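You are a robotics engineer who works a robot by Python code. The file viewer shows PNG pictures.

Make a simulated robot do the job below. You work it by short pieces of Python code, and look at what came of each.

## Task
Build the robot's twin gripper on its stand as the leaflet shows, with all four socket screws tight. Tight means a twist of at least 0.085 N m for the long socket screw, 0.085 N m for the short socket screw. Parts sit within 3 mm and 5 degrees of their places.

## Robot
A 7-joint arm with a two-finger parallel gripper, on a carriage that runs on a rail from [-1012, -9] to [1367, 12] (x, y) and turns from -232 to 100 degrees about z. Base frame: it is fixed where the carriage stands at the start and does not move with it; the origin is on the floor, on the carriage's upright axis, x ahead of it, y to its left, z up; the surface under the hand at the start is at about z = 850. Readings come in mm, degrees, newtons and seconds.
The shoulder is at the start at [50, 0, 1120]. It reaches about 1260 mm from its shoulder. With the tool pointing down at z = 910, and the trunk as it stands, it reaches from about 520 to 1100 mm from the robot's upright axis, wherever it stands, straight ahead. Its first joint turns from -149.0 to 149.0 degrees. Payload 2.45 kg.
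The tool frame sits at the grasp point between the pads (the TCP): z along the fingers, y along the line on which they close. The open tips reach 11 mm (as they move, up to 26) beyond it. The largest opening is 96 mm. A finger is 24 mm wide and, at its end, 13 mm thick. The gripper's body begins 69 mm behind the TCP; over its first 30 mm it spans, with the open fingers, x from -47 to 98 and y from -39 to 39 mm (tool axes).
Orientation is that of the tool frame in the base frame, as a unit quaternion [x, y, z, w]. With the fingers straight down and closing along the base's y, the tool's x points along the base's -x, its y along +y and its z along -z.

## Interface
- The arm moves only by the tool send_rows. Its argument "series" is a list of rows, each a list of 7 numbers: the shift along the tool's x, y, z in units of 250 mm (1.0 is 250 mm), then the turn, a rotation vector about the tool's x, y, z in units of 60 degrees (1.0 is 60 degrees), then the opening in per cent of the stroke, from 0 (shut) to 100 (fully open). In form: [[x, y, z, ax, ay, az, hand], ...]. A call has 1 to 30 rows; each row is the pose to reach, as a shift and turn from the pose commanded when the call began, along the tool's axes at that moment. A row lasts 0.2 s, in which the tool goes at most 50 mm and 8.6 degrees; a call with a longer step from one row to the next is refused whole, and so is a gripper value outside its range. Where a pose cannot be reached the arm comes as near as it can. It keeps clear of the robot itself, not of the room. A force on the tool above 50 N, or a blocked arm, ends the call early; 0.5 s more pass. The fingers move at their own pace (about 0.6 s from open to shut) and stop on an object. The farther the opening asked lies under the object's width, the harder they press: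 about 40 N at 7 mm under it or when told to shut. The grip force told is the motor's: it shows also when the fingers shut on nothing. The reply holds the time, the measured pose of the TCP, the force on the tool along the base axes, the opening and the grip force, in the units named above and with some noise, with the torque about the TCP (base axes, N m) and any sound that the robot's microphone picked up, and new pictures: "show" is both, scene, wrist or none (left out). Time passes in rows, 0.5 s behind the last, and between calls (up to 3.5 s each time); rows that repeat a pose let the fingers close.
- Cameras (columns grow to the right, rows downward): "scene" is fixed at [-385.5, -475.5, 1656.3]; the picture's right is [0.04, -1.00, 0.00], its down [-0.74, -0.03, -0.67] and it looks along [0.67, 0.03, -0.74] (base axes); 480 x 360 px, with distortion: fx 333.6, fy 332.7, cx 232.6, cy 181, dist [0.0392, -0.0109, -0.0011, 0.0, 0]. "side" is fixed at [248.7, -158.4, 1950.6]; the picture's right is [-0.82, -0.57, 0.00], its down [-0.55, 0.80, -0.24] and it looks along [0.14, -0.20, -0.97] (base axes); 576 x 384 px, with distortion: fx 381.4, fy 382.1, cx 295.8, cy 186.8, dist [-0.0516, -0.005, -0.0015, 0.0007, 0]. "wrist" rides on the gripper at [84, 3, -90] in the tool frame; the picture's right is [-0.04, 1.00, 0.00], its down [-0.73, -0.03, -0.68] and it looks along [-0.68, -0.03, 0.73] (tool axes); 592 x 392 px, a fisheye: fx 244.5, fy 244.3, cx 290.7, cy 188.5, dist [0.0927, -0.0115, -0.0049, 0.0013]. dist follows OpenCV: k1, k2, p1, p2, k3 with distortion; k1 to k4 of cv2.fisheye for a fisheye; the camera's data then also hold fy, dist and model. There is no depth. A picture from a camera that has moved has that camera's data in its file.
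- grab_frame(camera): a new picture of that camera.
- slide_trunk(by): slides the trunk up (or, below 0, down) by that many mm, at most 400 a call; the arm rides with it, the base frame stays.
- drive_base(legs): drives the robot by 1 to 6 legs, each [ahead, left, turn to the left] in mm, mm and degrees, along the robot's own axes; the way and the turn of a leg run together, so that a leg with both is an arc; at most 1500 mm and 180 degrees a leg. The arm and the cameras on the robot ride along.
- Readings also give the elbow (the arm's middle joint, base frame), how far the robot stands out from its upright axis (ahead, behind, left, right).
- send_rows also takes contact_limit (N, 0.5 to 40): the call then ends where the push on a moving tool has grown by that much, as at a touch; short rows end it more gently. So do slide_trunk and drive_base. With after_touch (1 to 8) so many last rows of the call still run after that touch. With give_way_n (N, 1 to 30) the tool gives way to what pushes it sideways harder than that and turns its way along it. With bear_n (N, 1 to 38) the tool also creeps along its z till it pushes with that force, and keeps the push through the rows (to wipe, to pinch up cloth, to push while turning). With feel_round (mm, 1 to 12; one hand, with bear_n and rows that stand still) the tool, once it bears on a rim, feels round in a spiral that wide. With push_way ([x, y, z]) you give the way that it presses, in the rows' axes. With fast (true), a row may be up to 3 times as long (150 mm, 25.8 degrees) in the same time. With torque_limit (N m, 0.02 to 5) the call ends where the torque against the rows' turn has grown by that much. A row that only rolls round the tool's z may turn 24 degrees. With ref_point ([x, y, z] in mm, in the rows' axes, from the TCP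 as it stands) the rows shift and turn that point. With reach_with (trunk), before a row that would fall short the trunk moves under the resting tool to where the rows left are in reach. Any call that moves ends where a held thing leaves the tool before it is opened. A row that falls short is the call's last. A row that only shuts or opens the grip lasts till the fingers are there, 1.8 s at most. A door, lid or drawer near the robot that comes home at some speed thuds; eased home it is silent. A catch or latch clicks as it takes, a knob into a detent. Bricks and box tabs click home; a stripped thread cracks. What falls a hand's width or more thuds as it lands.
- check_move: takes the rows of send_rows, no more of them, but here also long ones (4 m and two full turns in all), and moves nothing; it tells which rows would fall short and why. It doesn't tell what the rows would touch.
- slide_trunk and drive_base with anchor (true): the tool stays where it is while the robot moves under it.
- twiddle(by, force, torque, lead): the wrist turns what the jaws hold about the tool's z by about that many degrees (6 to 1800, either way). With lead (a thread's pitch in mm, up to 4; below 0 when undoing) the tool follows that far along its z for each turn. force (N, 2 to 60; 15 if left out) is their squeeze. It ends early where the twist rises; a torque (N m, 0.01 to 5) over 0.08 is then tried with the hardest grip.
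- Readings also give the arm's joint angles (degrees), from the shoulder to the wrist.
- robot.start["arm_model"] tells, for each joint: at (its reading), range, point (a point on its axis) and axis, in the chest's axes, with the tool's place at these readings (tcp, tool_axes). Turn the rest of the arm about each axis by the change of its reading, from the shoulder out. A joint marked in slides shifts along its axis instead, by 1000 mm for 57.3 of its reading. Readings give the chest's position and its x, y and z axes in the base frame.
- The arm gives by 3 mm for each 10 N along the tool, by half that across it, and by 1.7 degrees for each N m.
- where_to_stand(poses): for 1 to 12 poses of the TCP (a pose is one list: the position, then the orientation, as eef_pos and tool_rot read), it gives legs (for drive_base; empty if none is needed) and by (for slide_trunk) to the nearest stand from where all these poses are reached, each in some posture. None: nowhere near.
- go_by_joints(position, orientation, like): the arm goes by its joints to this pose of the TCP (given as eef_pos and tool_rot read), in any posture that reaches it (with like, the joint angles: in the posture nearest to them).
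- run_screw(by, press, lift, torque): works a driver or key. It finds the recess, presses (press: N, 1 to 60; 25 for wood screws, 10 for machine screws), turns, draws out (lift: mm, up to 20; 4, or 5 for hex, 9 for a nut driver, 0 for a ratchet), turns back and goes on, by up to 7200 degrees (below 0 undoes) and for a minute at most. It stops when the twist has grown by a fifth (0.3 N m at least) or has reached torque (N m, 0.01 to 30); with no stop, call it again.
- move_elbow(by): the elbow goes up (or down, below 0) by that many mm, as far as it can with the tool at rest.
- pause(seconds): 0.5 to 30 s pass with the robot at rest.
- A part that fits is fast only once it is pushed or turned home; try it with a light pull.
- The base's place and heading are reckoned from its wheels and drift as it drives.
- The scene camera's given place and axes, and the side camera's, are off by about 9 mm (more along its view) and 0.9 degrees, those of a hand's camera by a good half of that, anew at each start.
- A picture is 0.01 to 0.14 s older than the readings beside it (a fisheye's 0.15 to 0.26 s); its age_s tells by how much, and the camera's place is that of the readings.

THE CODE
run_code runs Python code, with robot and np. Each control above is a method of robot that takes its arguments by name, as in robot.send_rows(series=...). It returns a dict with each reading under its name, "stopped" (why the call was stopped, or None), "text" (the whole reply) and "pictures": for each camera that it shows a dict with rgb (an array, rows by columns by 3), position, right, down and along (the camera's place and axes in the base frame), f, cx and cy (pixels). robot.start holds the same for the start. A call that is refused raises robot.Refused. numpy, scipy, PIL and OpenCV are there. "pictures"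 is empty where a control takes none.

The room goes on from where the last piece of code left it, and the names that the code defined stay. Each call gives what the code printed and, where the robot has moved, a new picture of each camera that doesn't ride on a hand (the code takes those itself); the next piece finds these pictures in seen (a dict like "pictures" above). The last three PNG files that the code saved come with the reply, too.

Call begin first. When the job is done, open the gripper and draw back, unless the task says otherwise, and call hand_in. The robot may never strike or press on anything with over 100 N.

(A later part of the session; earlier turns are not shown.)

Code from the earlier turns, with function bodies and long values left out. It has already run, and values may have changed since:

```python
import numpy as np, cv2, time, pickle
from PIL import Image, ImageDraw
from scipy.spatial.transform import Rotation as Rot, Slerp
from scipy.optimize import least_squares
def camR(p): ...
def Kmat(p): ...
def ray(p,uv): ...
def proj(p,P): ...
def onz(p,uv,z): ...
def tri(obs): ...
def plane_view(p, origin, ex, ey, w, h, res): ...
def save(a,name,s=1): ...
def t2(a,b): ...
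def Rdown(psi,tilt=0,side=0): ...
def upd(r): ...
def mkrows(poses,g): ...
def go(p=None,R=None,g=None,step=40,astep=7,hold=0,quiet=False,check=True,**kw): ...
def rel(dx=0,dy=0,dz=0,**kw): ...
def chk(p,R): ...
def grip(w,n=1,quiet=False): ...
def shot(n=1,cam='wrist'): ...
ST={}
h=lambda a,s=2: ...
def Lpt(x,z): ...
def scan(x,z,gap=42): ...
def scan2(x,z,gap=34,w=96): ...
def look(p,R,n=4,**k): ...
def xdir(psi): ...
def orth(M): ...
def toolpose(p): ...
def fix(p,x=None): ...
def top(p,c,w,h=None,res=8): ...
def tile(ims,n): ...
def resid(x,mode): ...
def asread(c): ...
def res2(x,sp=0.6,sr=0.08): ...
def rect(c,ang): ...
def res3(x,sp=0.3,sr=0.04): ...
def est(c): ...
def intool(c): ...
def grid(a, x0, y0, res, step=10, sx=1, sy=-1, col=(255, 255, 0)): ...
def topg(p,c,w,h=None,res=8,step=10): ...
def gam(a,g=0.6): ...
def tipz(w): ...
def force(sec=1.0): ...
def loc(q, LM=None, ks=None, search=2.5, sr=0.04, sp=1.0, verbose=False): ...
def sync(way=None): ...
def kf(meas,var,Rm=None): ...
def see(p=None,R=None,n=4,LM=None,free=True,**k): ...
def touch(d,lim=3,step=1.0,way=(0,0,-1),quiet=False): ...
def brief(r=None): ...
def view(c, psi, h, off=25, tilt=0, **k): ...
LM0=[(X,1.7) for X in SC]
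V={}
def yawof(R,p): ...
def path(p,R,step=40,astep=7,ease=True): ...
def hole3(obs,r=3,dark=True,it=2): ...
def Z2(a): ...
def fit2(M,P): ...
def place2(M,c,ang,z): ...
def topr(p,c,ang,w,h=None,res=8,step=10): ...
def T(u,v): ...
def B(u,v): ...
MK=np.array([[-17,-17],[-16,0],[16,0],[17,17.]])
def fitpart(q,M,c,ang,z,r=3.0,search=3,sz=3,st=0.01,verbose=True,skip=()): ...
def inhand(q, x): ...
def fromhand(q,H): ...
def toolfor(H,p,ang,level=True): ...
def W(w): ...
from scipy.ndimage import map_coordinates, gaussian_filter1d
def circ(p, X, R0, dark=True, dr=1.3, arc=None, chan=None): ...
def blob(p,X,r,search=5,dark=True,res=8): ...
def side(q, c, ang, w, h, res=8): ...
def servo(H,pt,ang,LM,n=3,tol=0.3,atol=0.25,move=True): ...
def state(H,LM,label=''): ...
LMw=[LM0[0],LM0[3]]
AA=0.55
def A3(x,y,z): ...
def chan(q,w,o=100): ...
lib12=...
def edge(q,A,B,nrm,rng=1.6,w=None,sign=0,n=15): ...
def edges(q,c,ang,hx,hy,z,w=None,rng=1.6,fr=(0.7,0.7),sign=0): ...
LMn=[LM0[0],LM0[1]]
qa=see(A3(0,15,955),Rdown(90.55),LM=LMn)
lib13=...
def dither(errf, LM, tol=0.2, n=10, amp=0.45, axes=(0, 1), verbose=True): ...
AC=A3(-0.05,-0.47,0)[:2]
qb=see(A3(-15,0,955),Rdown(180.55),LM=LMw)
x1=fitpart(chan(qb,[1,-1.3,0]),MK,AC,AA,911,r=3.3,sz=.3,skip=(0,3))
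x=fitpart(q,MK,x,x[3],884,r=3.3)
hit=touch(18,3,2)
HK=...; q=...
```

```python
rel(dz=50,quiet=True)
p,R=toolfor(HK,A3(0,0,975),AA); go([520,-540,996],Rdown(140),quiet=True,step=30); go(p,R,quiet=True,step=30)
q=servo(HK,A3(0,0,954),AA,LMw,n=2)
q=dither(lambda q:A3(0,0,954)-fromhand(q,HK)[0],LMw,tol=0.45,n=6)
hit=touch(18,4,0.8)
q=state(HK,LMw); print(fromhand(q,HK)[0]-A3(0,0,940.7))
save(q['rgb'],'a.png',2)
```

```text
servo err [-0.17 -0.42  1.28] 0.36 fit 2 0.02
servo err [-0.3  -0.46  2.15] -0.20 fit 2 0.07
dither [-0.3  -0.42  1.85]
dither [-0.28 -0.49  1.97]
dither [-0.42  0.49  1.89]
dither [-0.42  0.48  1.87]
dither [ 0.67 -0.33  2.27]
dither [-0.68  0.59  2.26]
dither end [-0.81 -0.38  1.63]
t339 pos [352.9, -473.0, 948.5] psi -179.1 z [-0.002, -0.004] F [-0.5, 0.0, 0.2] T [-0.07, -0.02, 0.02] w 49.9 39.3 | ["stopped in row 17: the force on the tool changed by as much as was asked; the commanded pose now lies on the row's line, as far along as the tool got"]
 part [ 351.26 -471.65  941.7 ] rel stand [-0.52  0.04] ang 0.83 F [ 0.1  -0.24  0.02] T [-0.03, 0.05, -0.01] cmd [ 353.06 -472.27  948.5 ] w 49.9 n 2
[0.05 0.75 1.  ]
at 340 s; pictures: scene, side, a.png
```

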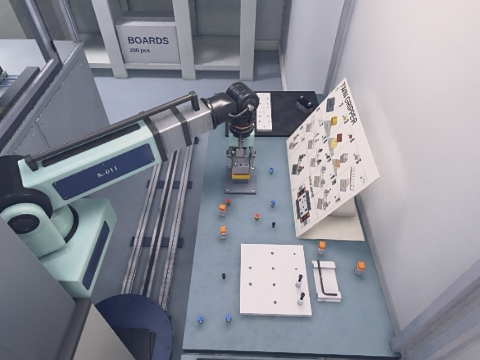

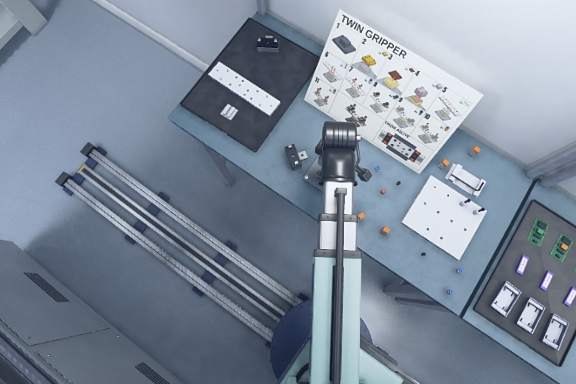

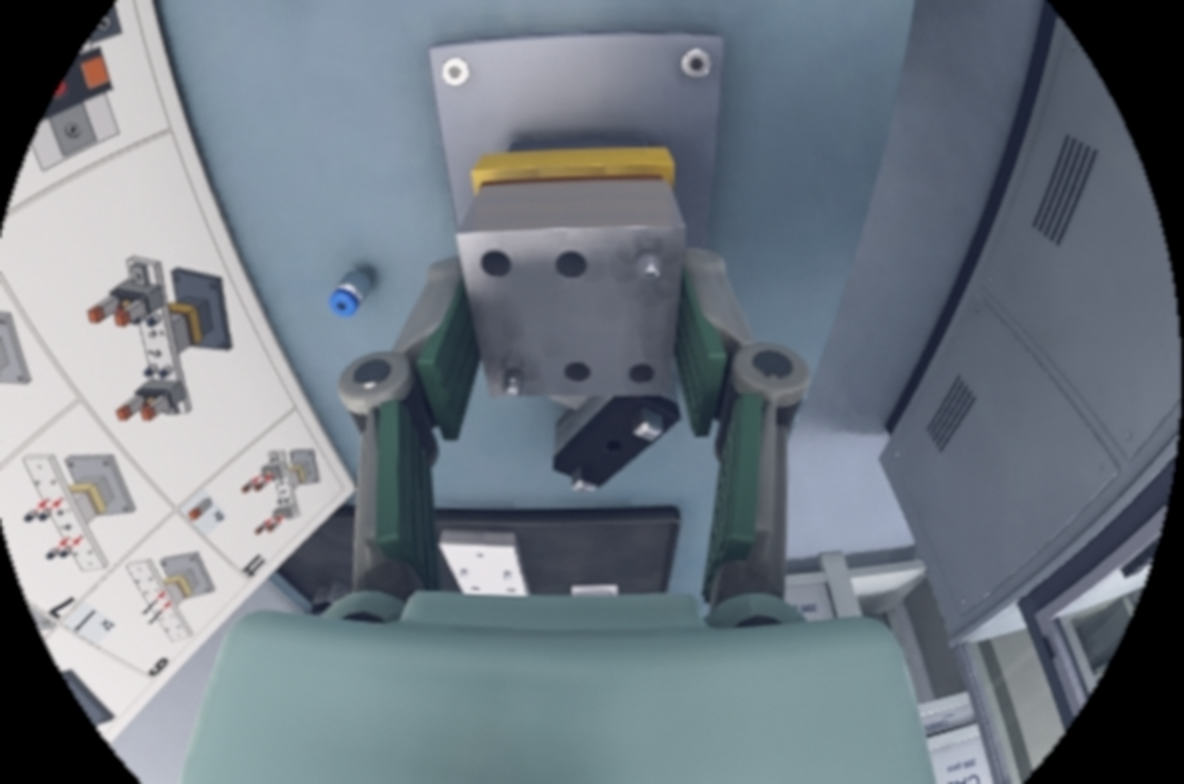

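```python
for i in range(2):
    rel(dz=-1.3,quiet=True,hold=1); q=state(HK,LMw)
rel(dz=2,quiet=True); grip(66,3); rel(dz=35,quiet=True,step=15)
def stack():
    global qa,qb
    qb=see(A3(-30,0,985),Rdown(180.55),LM=LMw); xb=fitpart(qb,MK,AC,AA,940.8,r=3.3,sz=.5)
    f=lambda x,y,z:A3(x,y,z); ey=[*(Z2(AA)@[0,1]),0]; ex=[*(Z2(AA)@[1,0]),0]; ey=np.array(ey); ex=np.array(ex)
    Y=[edge(qb,f(-28,s*28,893),f(-28,s*28,904),s*ey,w=[.5,.5,-1],sign=-1)[0] for s in (1,-1)]
    Rr=[edge(qb,f(-25,s*25,906.5),f(-25,s*25,910),s*ey,w=[0,1,-.7],sign=1)[0] for s in (1,-1)]
    print('y: yellow %.2f'%((Y[0]-Y[1])/2),np.round(Y,2),'brown %.2f'%((Rr[0]-Rr[1])/2),np.round(Rr,2),'block %.2f'%(Z2(-AA)@(xb[:2]-AC))[1])
    qa=see(A3(0,30,985),Rdown(90.55),LM=LMn); xa=fitpart(qa,MK,AC,AA,940.8,r=3.3,sz=.5)
    Y=[edge(qa,f(s*28,28,893),f(s*28,28,904),s*ex,w=[.5,.5,-1],sign=-1)[0] for s in (1,-1)]
    Rr=[edge(qa,f(s*25,25,906.5),f(s*25,25,910),s*ex,w=[0,1,-.7],sign=1)[0] for s in (1,-1)]
    print('x: yellow %.2f'%((Y[0]-Y[1])/2),np.round(Y,2),'brown %.2f'%((Rr[0]-Rr[1])/2),np.round(Rr,2),'block %.2f'%(Z2(-AA)@(xa[:2]-AC))[0])
    save(gam(np.hstack([side(qb,A3(-25,0,920),180+AA,70,70,10),side(qa,A3(0,25,920),90+AA,70,70,10)]),.8),'a.png')
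stack()
```

```text
part [ 351.19 -471.7   941.92] rel stand [-0.58 -0.  ] ang 0.81 F [ 0.26 -0.25  2.86] T [-0.07, 0.05, -0.02] cmd [ 353.06 -472.27  947.2 ] w 49.9 n 2
 part [ 351.3  -471.63  941.64] rel stand [-0.47  0.07] ang 0.82 F [-1.96 -0.38  8.14] T [-0.04, 0.02, 0.01] cmd [ 353.06 -472.27  945.9 ] w 49.9 n 2
t346 pos [353.4, -471.0, 949.2] psi -179.1 z [-0.002, -0.004] F [0.3, -0.2, -0.9] T [-0.02, 0.01, 0.0] w 65.7 0.0 | ['mean force: [0.03, -0.11, 0.1]']
part [ 352.59 -471.54  941.33    0.88    0.     -0.  ] n 4 rms px 0.05
y: yellow 0.53 [ 0.05 -1.  ] brown 0.08 [-0.35 -0.5 ] block 0.85
part [ 352.4  -471.65  941.23    0.69   -0.      0.  ] n 4 rms px 0.04
x: yellow 0.78 [ 0.65 -0.9 ] brown 0.80 [ 0.5 -1.1] block 1.21
at 352 s; pictures: scene, side, a.png
```

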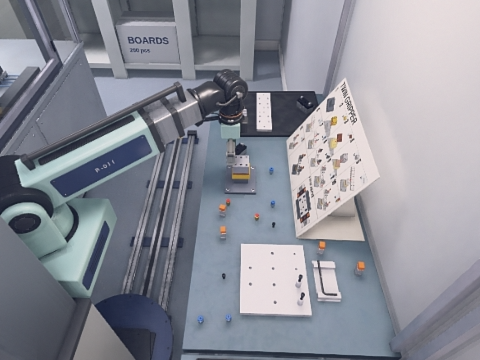

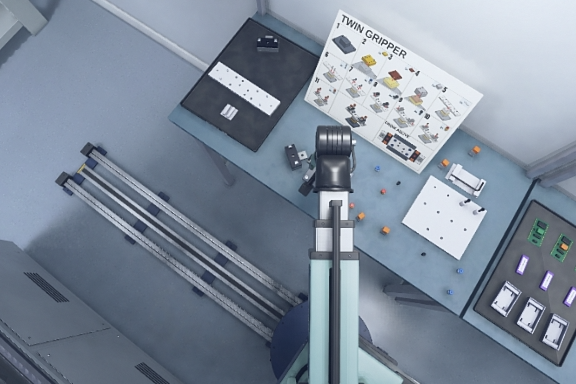

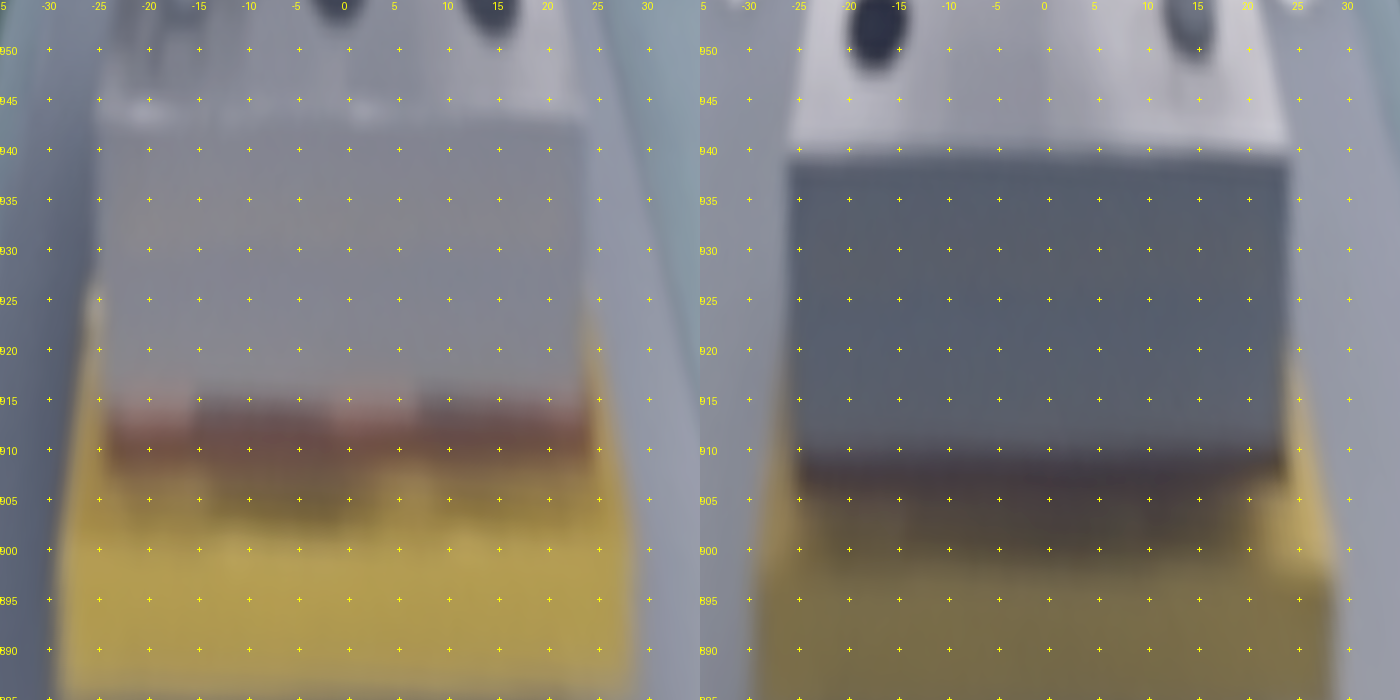

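```python
go([250,-520,1010],Rdown(120),g=100,quiet=True)
V['s1']=view([-40,-625,915],180,50,off=10)
V['s2']=view([-40,-625,915],90,50,off=10)
V['s3']=view([-40,-625,915],90,35,off=10,tilt=25)
V['key']=view([-15,-700,880],90,100,off=20)
go([100,-560,990],Rdown(90),quiet=True)
V['m1']=view([200,-545,865],90,70,off=15)
V['m2']=view([200,-545,865],180,70,off=15)
ks=['s1','s2','s3','key','m1','m2']
save(tile([V[k]['rgb'][:230,90:500] for k in ks],2),'a.png',2)
```

```text
at 373 s; pictures: scene, side, a.png
```

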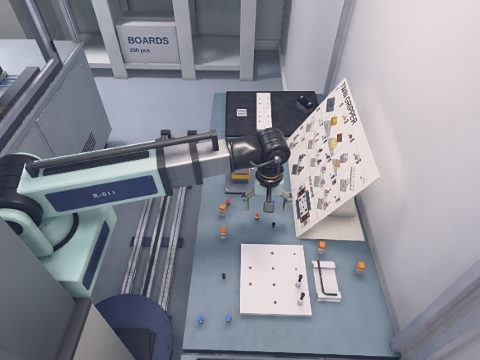

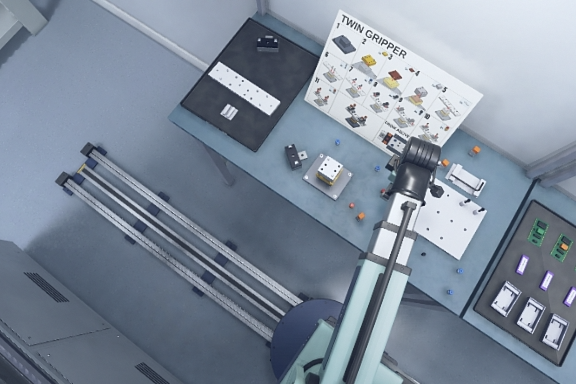

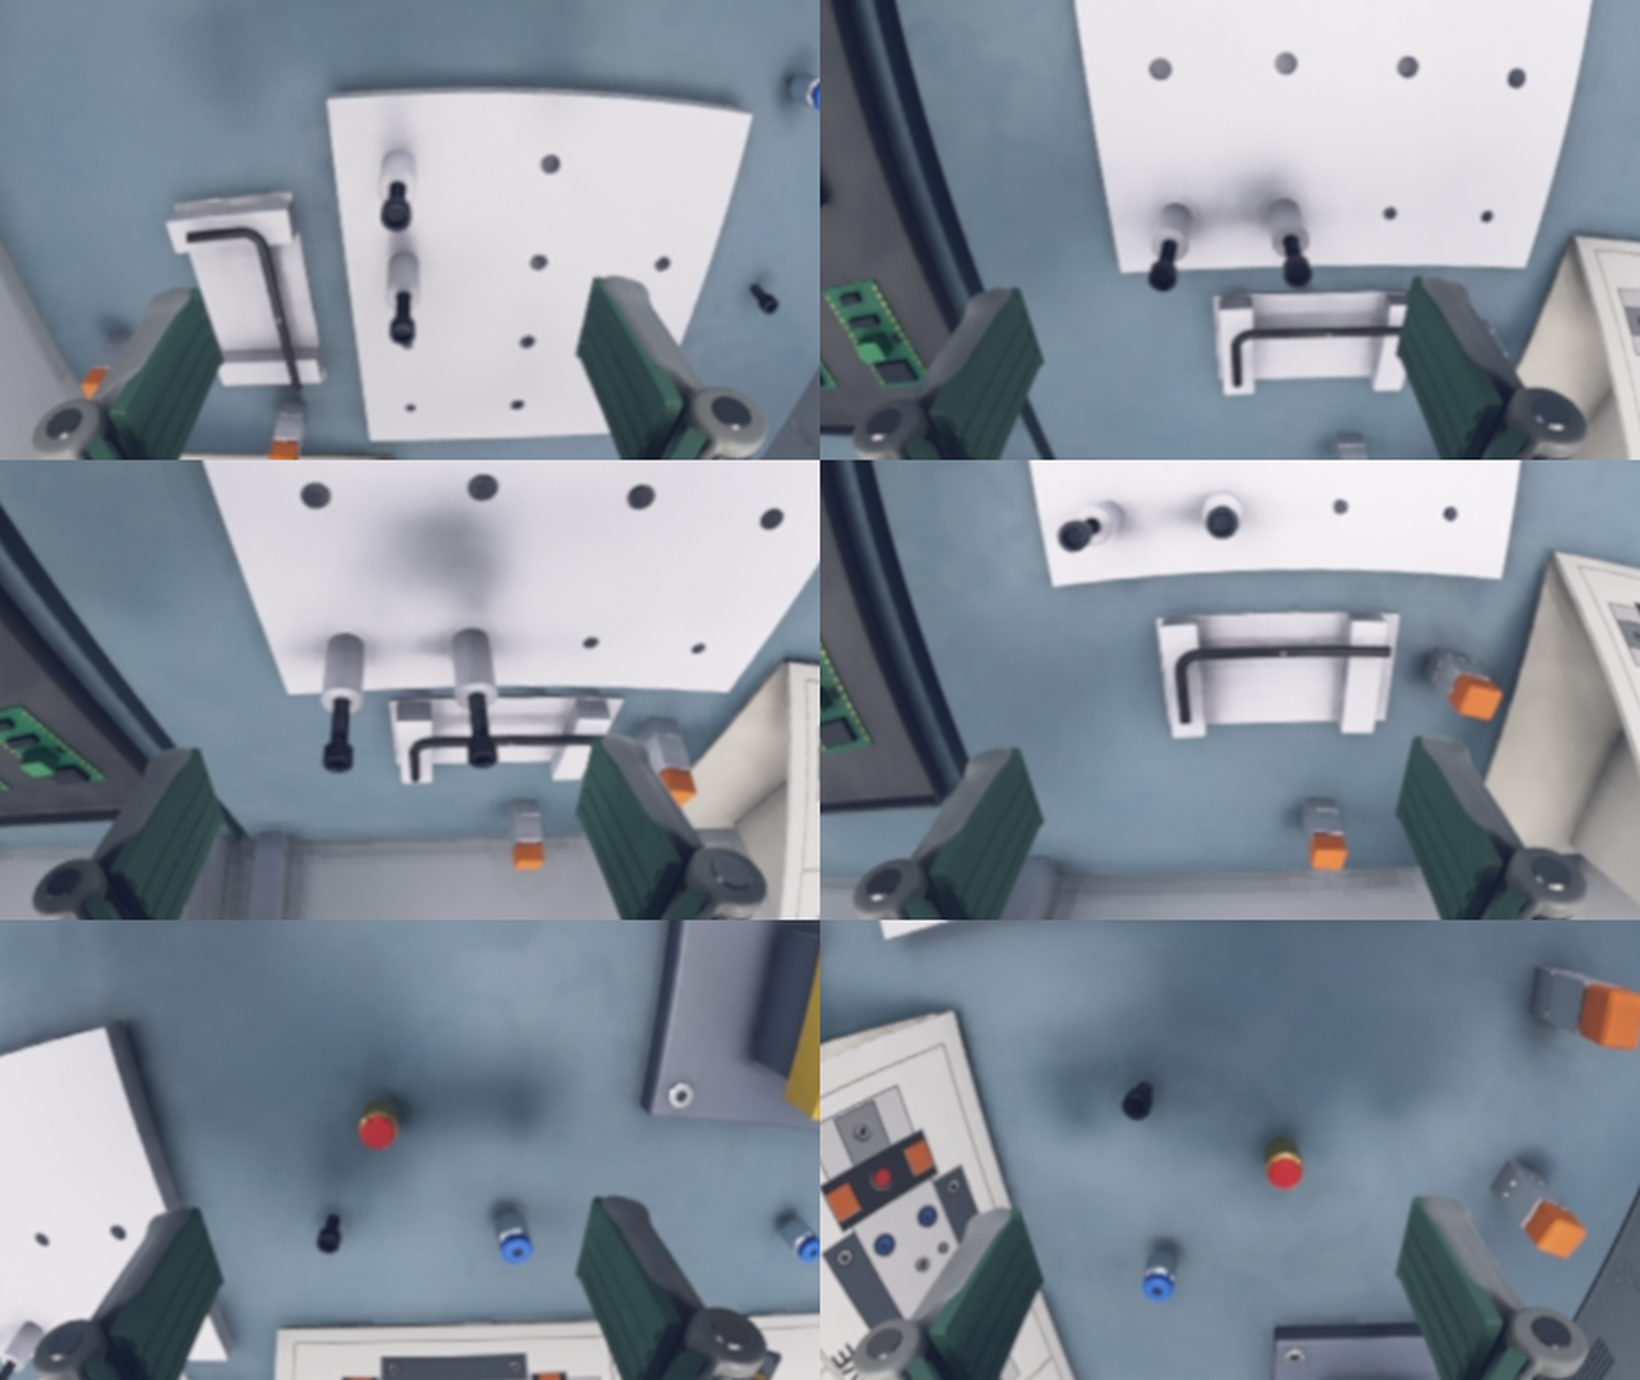

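```python
L1=tri([(V['s1'],T(403,331)),(V['s2'],T(1297,273)),(V['s3'],T(483,759)),(V['key'],T(1221,522))]); print(L1)
L2=tri([(V['s1'],T(396,216)),(V['s2'],T(1161,278)),(V['s3'],T(338,764)),(V['key'],T(1072,537))]); print(L2)
k1=tri([(V['m1'],T(328,1242)),(V['m2'],T(1137,1105))]); print('blk1',k1)
r2=tri([(V['m1'],T(378,1132)),(V['m2'],T(1284,1172))]); print('red2',r2)
b2=tri([(V['m1'],T(517,1251)),(V['m2'],T(1158,1289))]); print('blue2',b2)
def prof(q,X,zc,w=30,h=50,res=12):
    d=q['position']-X; return gam(side(q,[X[0],X[1],zc],np.degrees(np.arctan2(d[1],d[0])),w,h,res),.6)
save(np.hstack([prof(V['s3'],L1[0],890,30,80,10),prof(V['s3'],L2[0],890,30,80,10),prof(V['s1'],L1[0],890,30,80,10),prof(V['s2'],L2[0],890,30,80,10)]),'a.png')
save(np.hstack([prof(V['m1'],k1[0],865),prof(V['m1'],b2[0],865),prof(V['m2'],b2[0],865),prof(V['m2'],r2[0],865)]),'b.png')
save(gam(np.hstack([topg(V['key'],L1[0],24,res=25,step=2),topg(V['m2'],k1[0],24,res=25,step=2)]),.5),'c.png')
```

```text
(array([ -14.03, -625.61,  913.52]), [[-1.0, 1.2], [0.7, -0.4], [-0.2, -0.8], [-1.7, -0.4]])
(array([ -59.01, -626.2 ,  913.66]), [[-1.2, 0.9], [1.1, -0.2], [-0.3, -0.6], [-1.9, -0.5]])
blk1 (array([ 170.21, -571.75,  867.51]), [[0.1, 0.1], [0.1, -0.1]])
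red2 (array([ 193.93, -523.15,  873.64]), [[0.0, 0.0], [0.0, -0.0]])
blue2 (array([ 244.42, -572.31,  875.74]), [[0.1, 0.2], [0.1, -0.1]])
at 373 s; pictures: a.png, b.png, c.png
```

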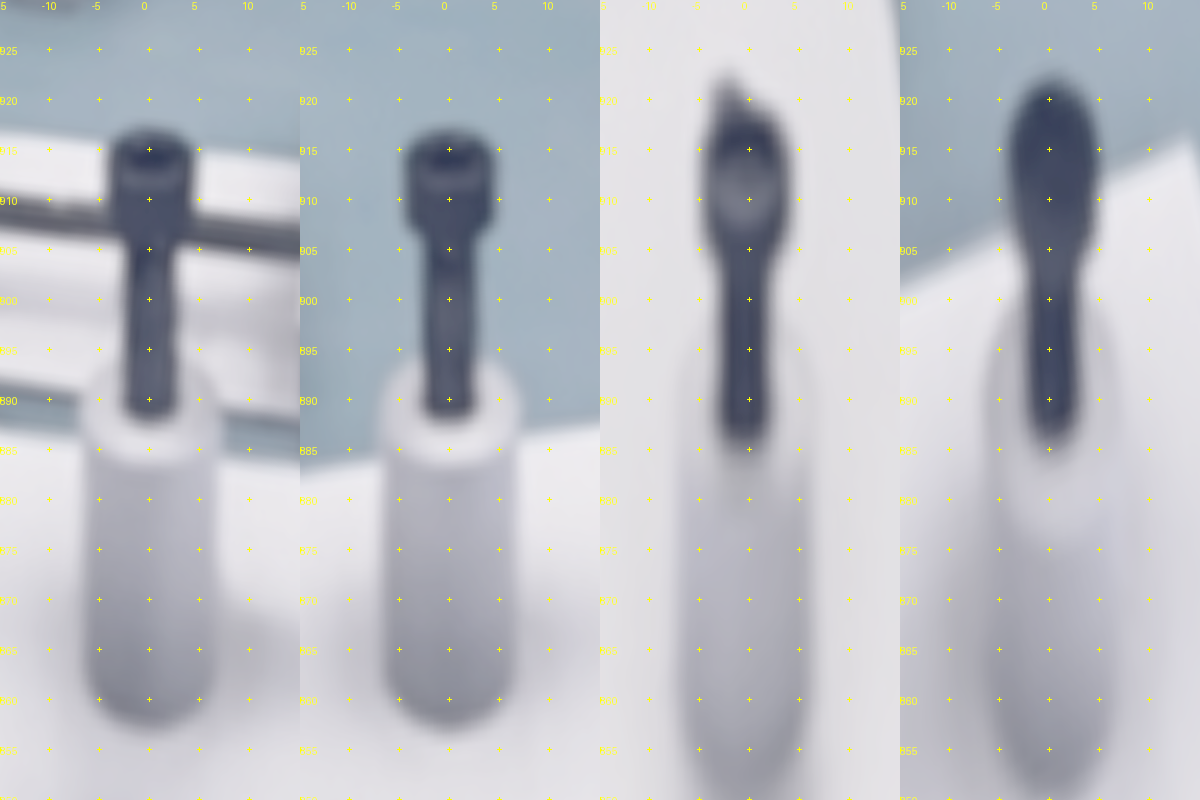

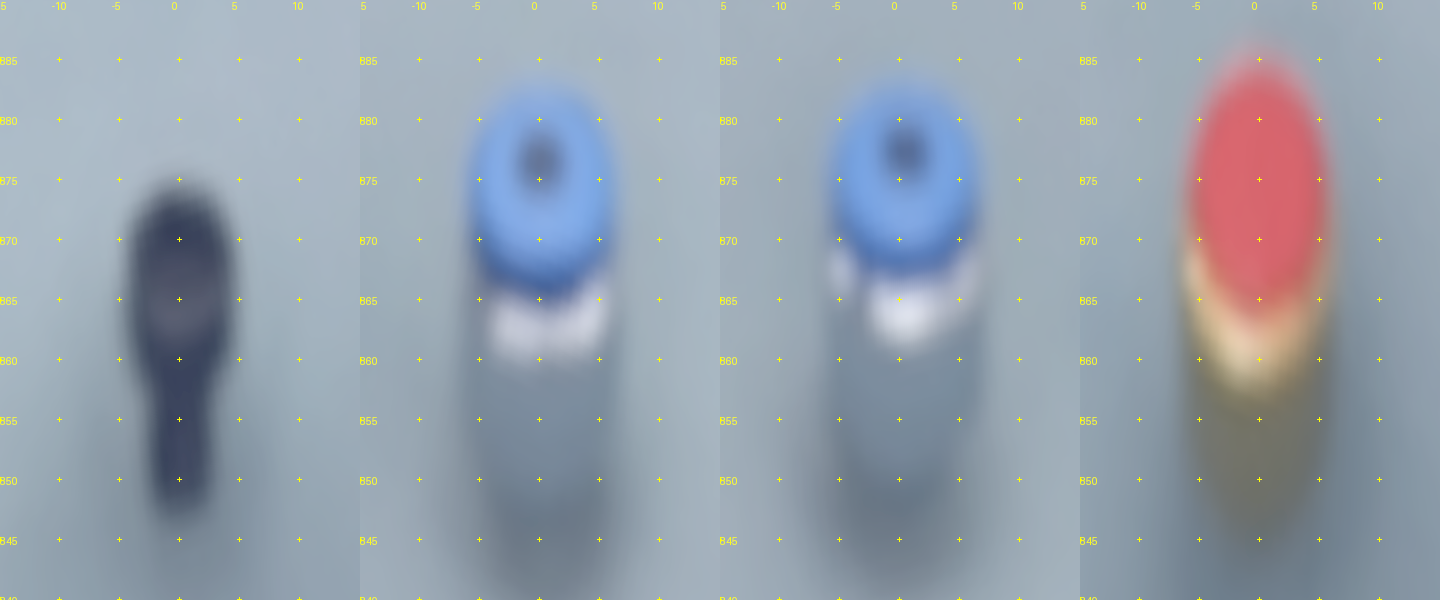

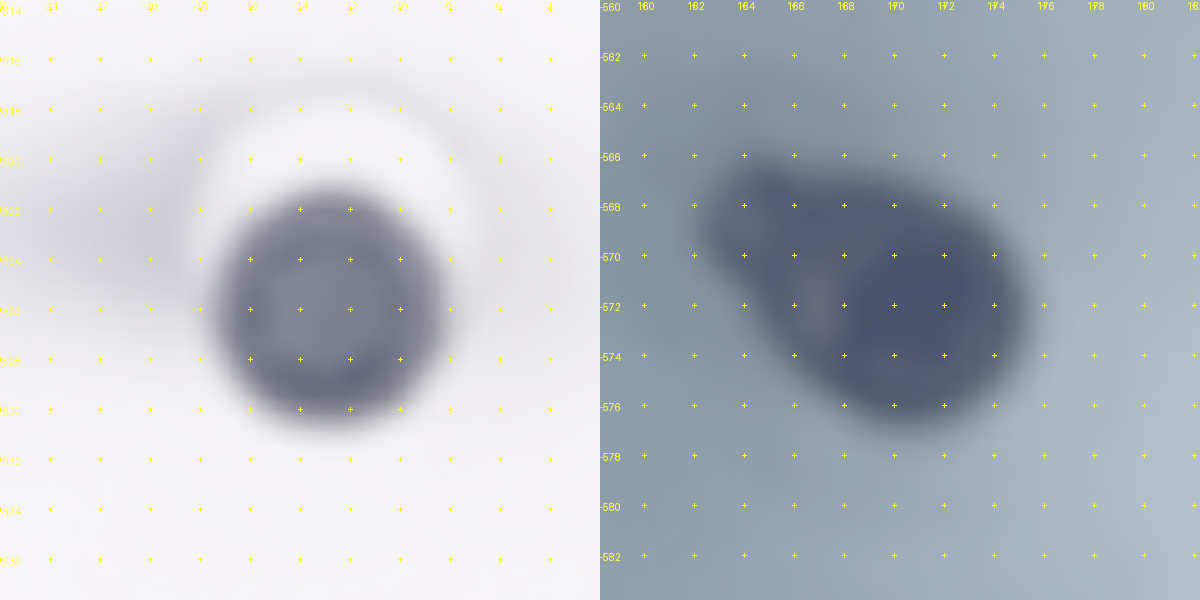

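```python
go([250,-520,1010],Rdown(150),quiet=True)
AC=A3(0.78,0.53,0)[:2]
ey=np.array([*(Z2(AA)@[0,1]),0]); ex=np.array([*(Z2(AA)@[1,0]),0])
def yel_y(q): 
    Y=[edge(q,A3(-28,s*28,893),A3(-28,s*28,904),s*ey,w=[.5,.5,-1],sign=-1)[0] for s in (1,-1)]; return (Y[0]-Y[1])/2
def yel_x(q): 
    Y=[edge(q,A3(s*28,28,893),A3(s*28,28,904),s*ex,w=[.5,.5,-1],sign=-1)[0] for s in (1,-1)]; return (Y[0]-Y[1])/2
tipp=lambda q,d=15:q['tp']+q['Rt']@[0,0,d]
go(A3(0,0,985),Rdown(180+AA),g=W(62),quiet=True); see(LM=LMw)
go(A3(0,0,945),quiet=True,step=12); touch(13.5,3,2)
def ef(q):
    e=A3(0,yel_y(q),931.5)-tipp(q); e[2]=931.5-q['tp'][2]; return e
q=dither(ef,LMw,tol=0.15,axes=(1,),n=12); print(yel_y(q))
grip(48,3); q=see(LM=LMw,free=False); print(yel_y(q),ef(q)); save(q['rgb'],'b.png',2); grip(62,3,quiet=True)
rel(dz=55,quiet=True,step=15)
```

```text
t381 pos [352.0, -471.5, 932.0] psi -179.4 z [0.002, -0.002] F [-0.6, -0.1, 0.5] T [0.01, -0.04, 0.01] w 61.4 0.1 | []
dither [-0.6   0.06 -0.05]
0.025000000000000022
t382 pos [351.8, -471.5, 932.3] psi -179.3 z [0.002, -0.004] F [-0.6, -0.9, 0.1] T [0.0, -0.04, 0.04] w 50.1 8.7 | ['mean force: [-0.15, -0.11, 0.6]']
-0.025000000000000022 [-0.5   0.01 -0.34]
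at 386 s; pictures: scene, side, b.png
```

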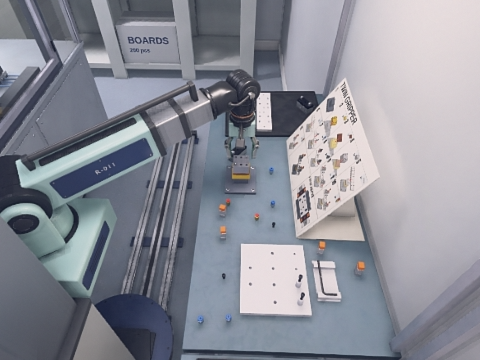

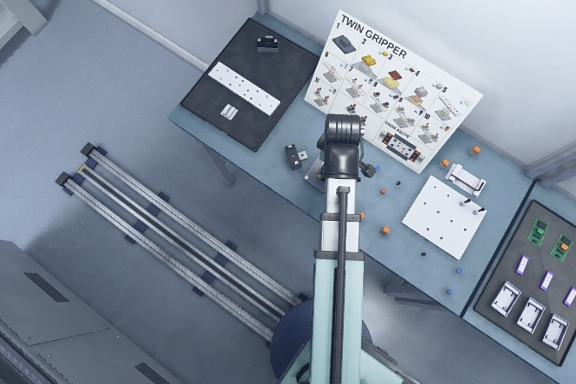

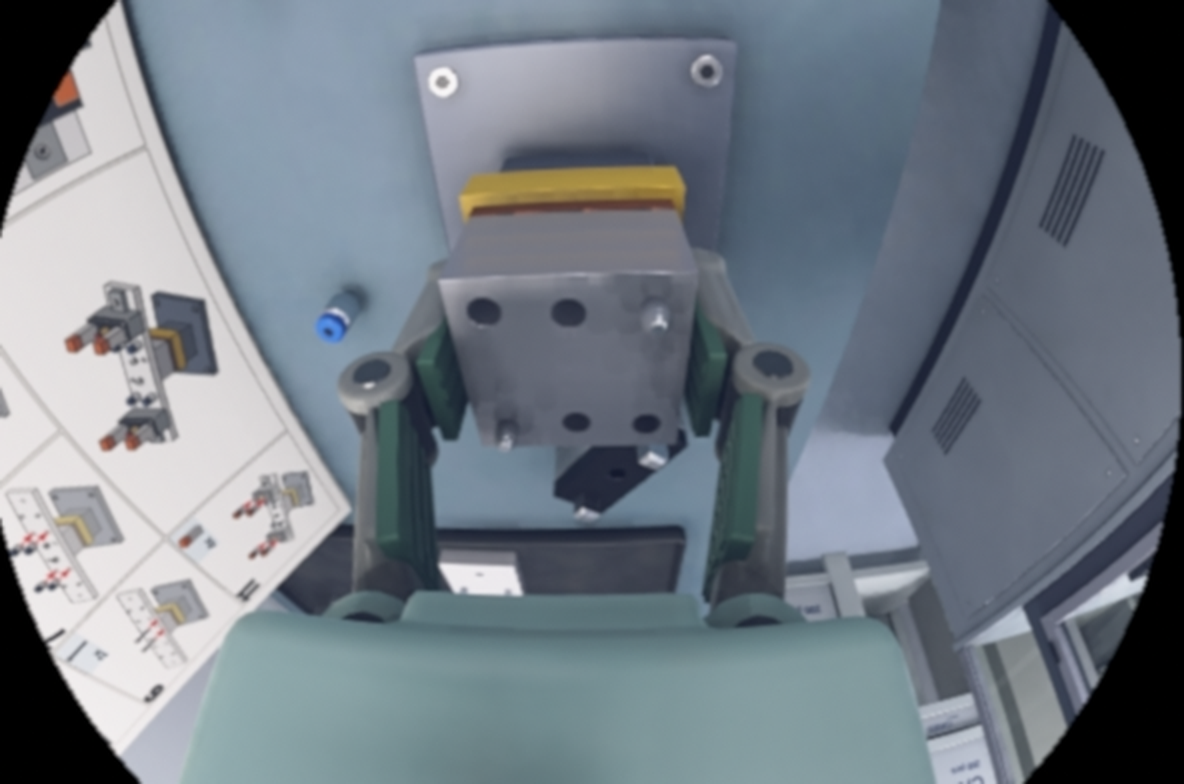

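```python
go(A3(0,0,985),Rdown(90+AA),g=W(62),quiet=True); see(LM=LMn)
go(A3(0,0,945),quiet=True,step=12); touch(13.5,3,2)
def ef(q):
    e=A3(yel_x(q),0,931.5)-tipp(q); e[2]=931.5-q['tp'][2]; return e
q=dither(ef,LMn,tol=0.15,axes=(0,),n=12); print(yel_x(q))
grip(48,3); q=see(LM=LMn,free=False); print(yel_x(q),ef(q)); grip(62,3,quiet=True)
rel(dz=55,quiet=True,step=15)
stack()
```

```text
t393 pos [349.8, -471.2, 932.5] psi 90.5 z [-0.001, -0.004] F [0.4, -0.2, 0.6] T [-0.02, 0.01, -0.02] w 61.6 0.0 | []
dither [ 0.58 -0.15 -0.45]
dither [ 0.52 -0.16 -0.5 ]
dither [-0.64  0.93  0.51]
dither [ 0.31  0.95 -0.64]
dither [ 0.41 -0.08 -0.58]
dither [ 0.38 -0.07 -0.58]
dither [-0.81 -0.09  0.43]
dither [0.26 1.01 0.43]
dither [0.18 1.01 0.43]
dither [0.19 1.01 0.45]
dither [ 0.17 -0.04  0.47]
dither [ 0.25 -0.02  0.48]
dither end [-0.83 -0.1   0.42]
0.050000000000000044
t408 pos [352.6, -471.5, 931.9] psi 90.5 z [-0.001, -0.004] F [-0.2, 0.2, 0.9] T [0.0, 0.04, 0.04] w 50.1 8.2 | ['mean force: [-0.34, 0.2, 0.14]']
0.20000000000000018 [-0.52 -0.15  0.38]
part [ 352.59 -471.78  941.3     0.66    0.     -0.  ] n 4 rms px 0.04
y: yellow 0.05 [-0.15 -0.25] brown 0.05 [-0.4 -0.5] block 0.07
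part [ 352.59 -471.8   941.37    0.63   -0.      0.  ] n 4 rms px 0.05
x: yellow 0.23 [-0.1  -0.55] brown 0.58 [ 0.3  -0.85] block 0.61
at 419 s; pictures: scene, side, a.png
```

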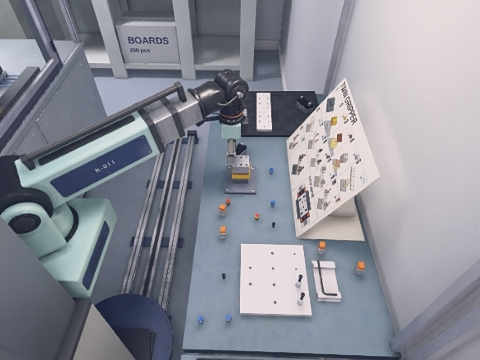

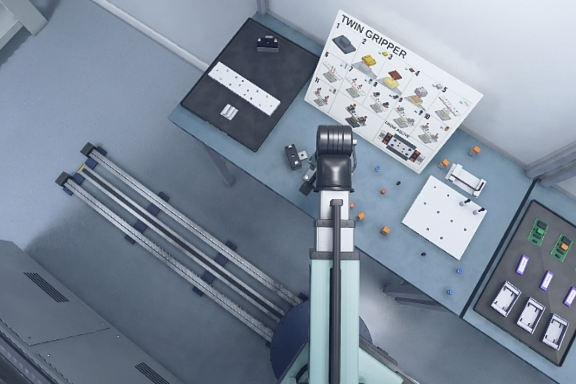

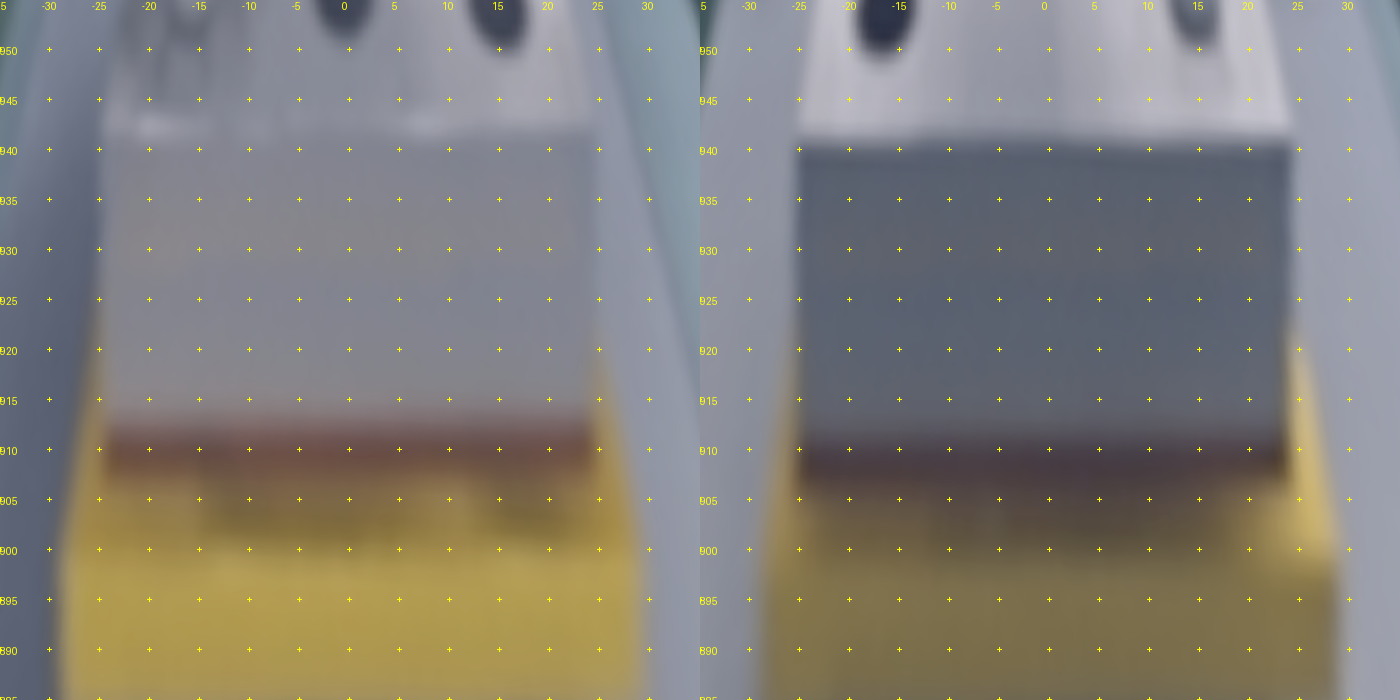

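```python
AC=A3(0.4,0.05,0)[:2]
go([420,-480,1010],Rdown(180),quiet=True,g=W(82))
q=view([468.7,-457.6,882.5],234.6,55,off=0)
Y,uv,g=blob(q,[451.4,-482,856.6],3.3); print(Y)
save(gam(np.hstack([topr(q,[468.7,-457.6,882.5],-125.4,90,res=8,step=5),topr(q,[468.7,-457.6,856.6],-125.4,90,res=8,step=5)])),'b.png')
save(gam(q['rgb'],.8),'a.png',2)
```

```text
[ 452.45 -481.19  856.6 ]
at 425 s; pictures: scene, side, b.png, a.png
```

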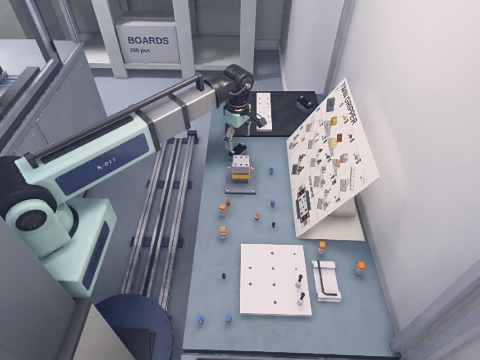

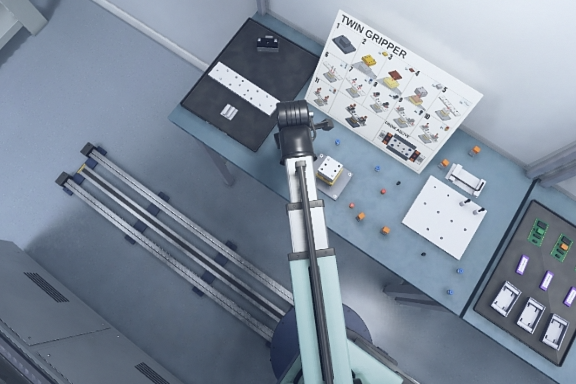

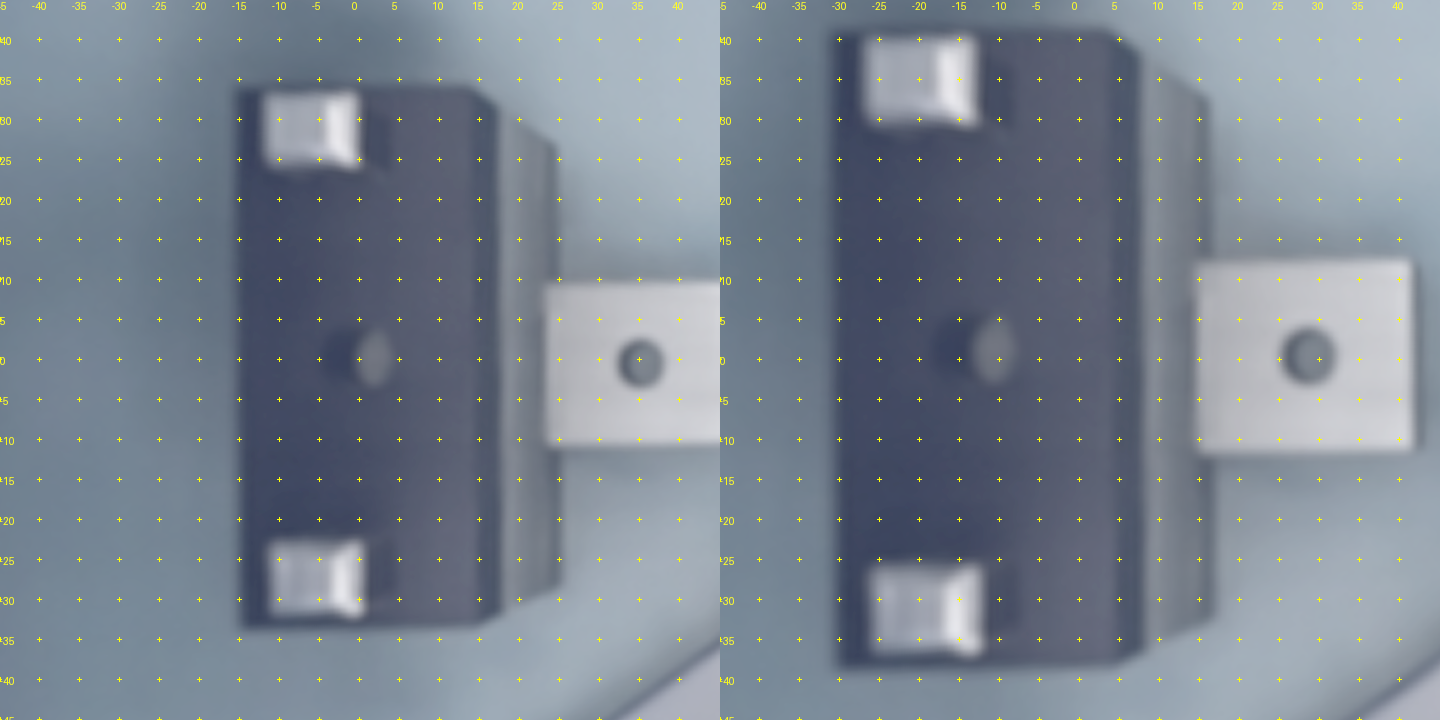

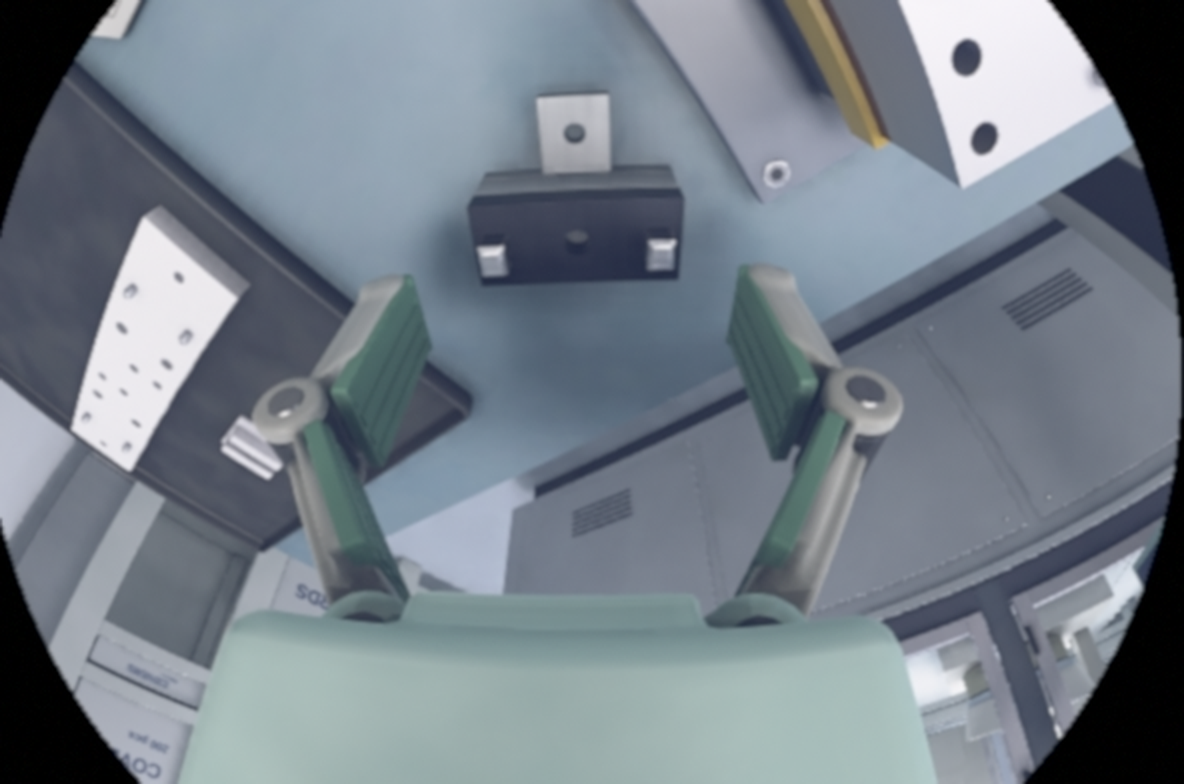

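```python
lib14=r'''
def fitedges(q,segs,x0,circs=(),sz=1.5,st=0.01,rngs=(2.5,1.2,0.8),w=None,verbose=True,show=None):
    # segs: (A,B,normal,sign) in model axes; x0=(x,y,z,yaw)
    x=np.r_[np.array(x0,float)[:4],0,0]; z0=x[2]
    Rm=lambda x:Rot.from_rotvec(np.radians([x[4],x[5],0]))*Rot.from_euler('z',x[3],degrees=True)
    f=lambda x,P:x[:3]+Rm(x).apply(P)
    for rng in rngs:
        ob=[]
        for sg in segs:
            A,B,n=[np.array(v,float) for v in sg[:3]]; Aw,Bw,nw=f(x,A),f(x,B),Rm(x).apply(n)
            o=edge(q,Aw,Bw,nw,rng,sg[4] if len(sg)>4 else w,sg[3],n=9)[2]; P=Aw+np.linspace(0,1,9)[:,None]*(Bw-Aw)+o[:,None]*nw
            ob.append((A,B,ray(q,proj(q,P))))
        oc=[(np.array(X,float),blob(q,f(x,X),r,search=rng+.5)[1]) for X,r in circs]
        def res(x):
            r=[]
            for A,B,d in ob:
                m=np.cross(f(x,A)-q['position'],f(x,B)-q['position']); r.append(d@m/np.linalg.norm(m)*244/0.3)
            for X,uv in oc: r.append((proj(q,f(x,X))[0]-uv)/0.1)
            return np.r_[np.concatenate(r),(x[2]-z0)/sz,x[4]/st,x[5]/st]
        s=least_squares(res,x,loss='cauchy',f_scale=1.5); x=s.x
    if verbose: print('edges',x,'per edge px',np.array([np.median(s.fun[i*9:i*9+9])*.3 for i in range(len(segs))]),s.fun[len(segs)*9:-3]*.1)
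    if show:
        k=5; P=np.array([proj(q,f(x,np.array(v,float)))[0] for sg in segs for v in sg[:2]]); lo=np.maximum(P.min(0).astype(int)-25,0); hi=P.max(0).astype(int)+25
        im=Image.fromarray(np.clip(gam(q['rgb'][lo[1]:hi[1],lo[0]:hi[0]],.7),0,255).astype(np.uint8)); im=im.resize((im.width*k,im.height*k),Image.BICUBIC); d=ImageDraw.Draw(im)
        for sg in segs:
            for u in (proj(q,f(x,np.linspace(np.array(sg[0],float),np.array(sg[1],float),9)))-lo+.5)*k: d.ellipse([u[0]-1,u[1]-1,u[0]+1,u[1]+1],fill=(255,0,0))
        im.save(show)
    return x
SG=[((-15,-18,0),(-15,18,0),(-1,0,0),1),((-2,34,0),(13,34,0),(0,1,0),1),((-2,-34,0),(13,-34,0),(0,-1,0),1),
    ((18,12,-26),(40,12,-26),(0,1,0),-1),((18,-12,-26),(40,-12,-26),(0,-1,0),-1),((42,-10,-26),(42,10,-26),(1,0,0),-1)]
CG=[((29,0,-26),3.3)]
'''
open('lib14.py','w').write(lib14); exec(lib14)
x=fitedges(q,SG,[468.9,-457.6,882.5,-125],CG,show='b.png')
go([x[0],x[1],915],Rdown(x[3]),g=W(80),quiet=True)
hit=touch(915-(866+tipz(68)),3,2)
if not hit:
    grip(61,3); rel(dz=6,step=2,quiet=True); rel(dz=30,step=10,quiet=True)
    q=see(); xx=fitedges(q,[SG[0]]+SG[3:],x+[0,0,36,0,0,0],CG,show='a.png'); HG=inhand(q,xx); print(HG[0],force())
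```

```text
edges [ 469.22 -457.44  882.5  -125.13    0.      0.  ] per edge px [ 0.01 -0.12  0.07  0.21 -0.15 -0.08] [-0.06  0.07]
t430 pos [469.1, -458.8, 887.1] psi -125.4 z [-0.002, -0.001] F [-0.3, 0.4, -0.2] T [0.08, -0.02, 0.0] w 79.8 0.0 | []
t431 pos [468.8, -458.6, 887.6] psi -125.2 z [-0.003, 0.001] F [-0.5, 0.1, 1.8] T [0.04, 0.03, 0.0] w 67.8 39.5 | ['mean force: [-0.52, 0.2, 1.47]']
edges [ 468.93 -457.89  917.98 -125.07    0.     -0.  ] per edge px [-0.06  0.38 -0.47 -0.02] [-0.03  0.17]
[ 0.6  -0.02  4.68] [-0.09  0.06 -1.84]
at 435 s; pictures: scene, side, b.png, a.png
```

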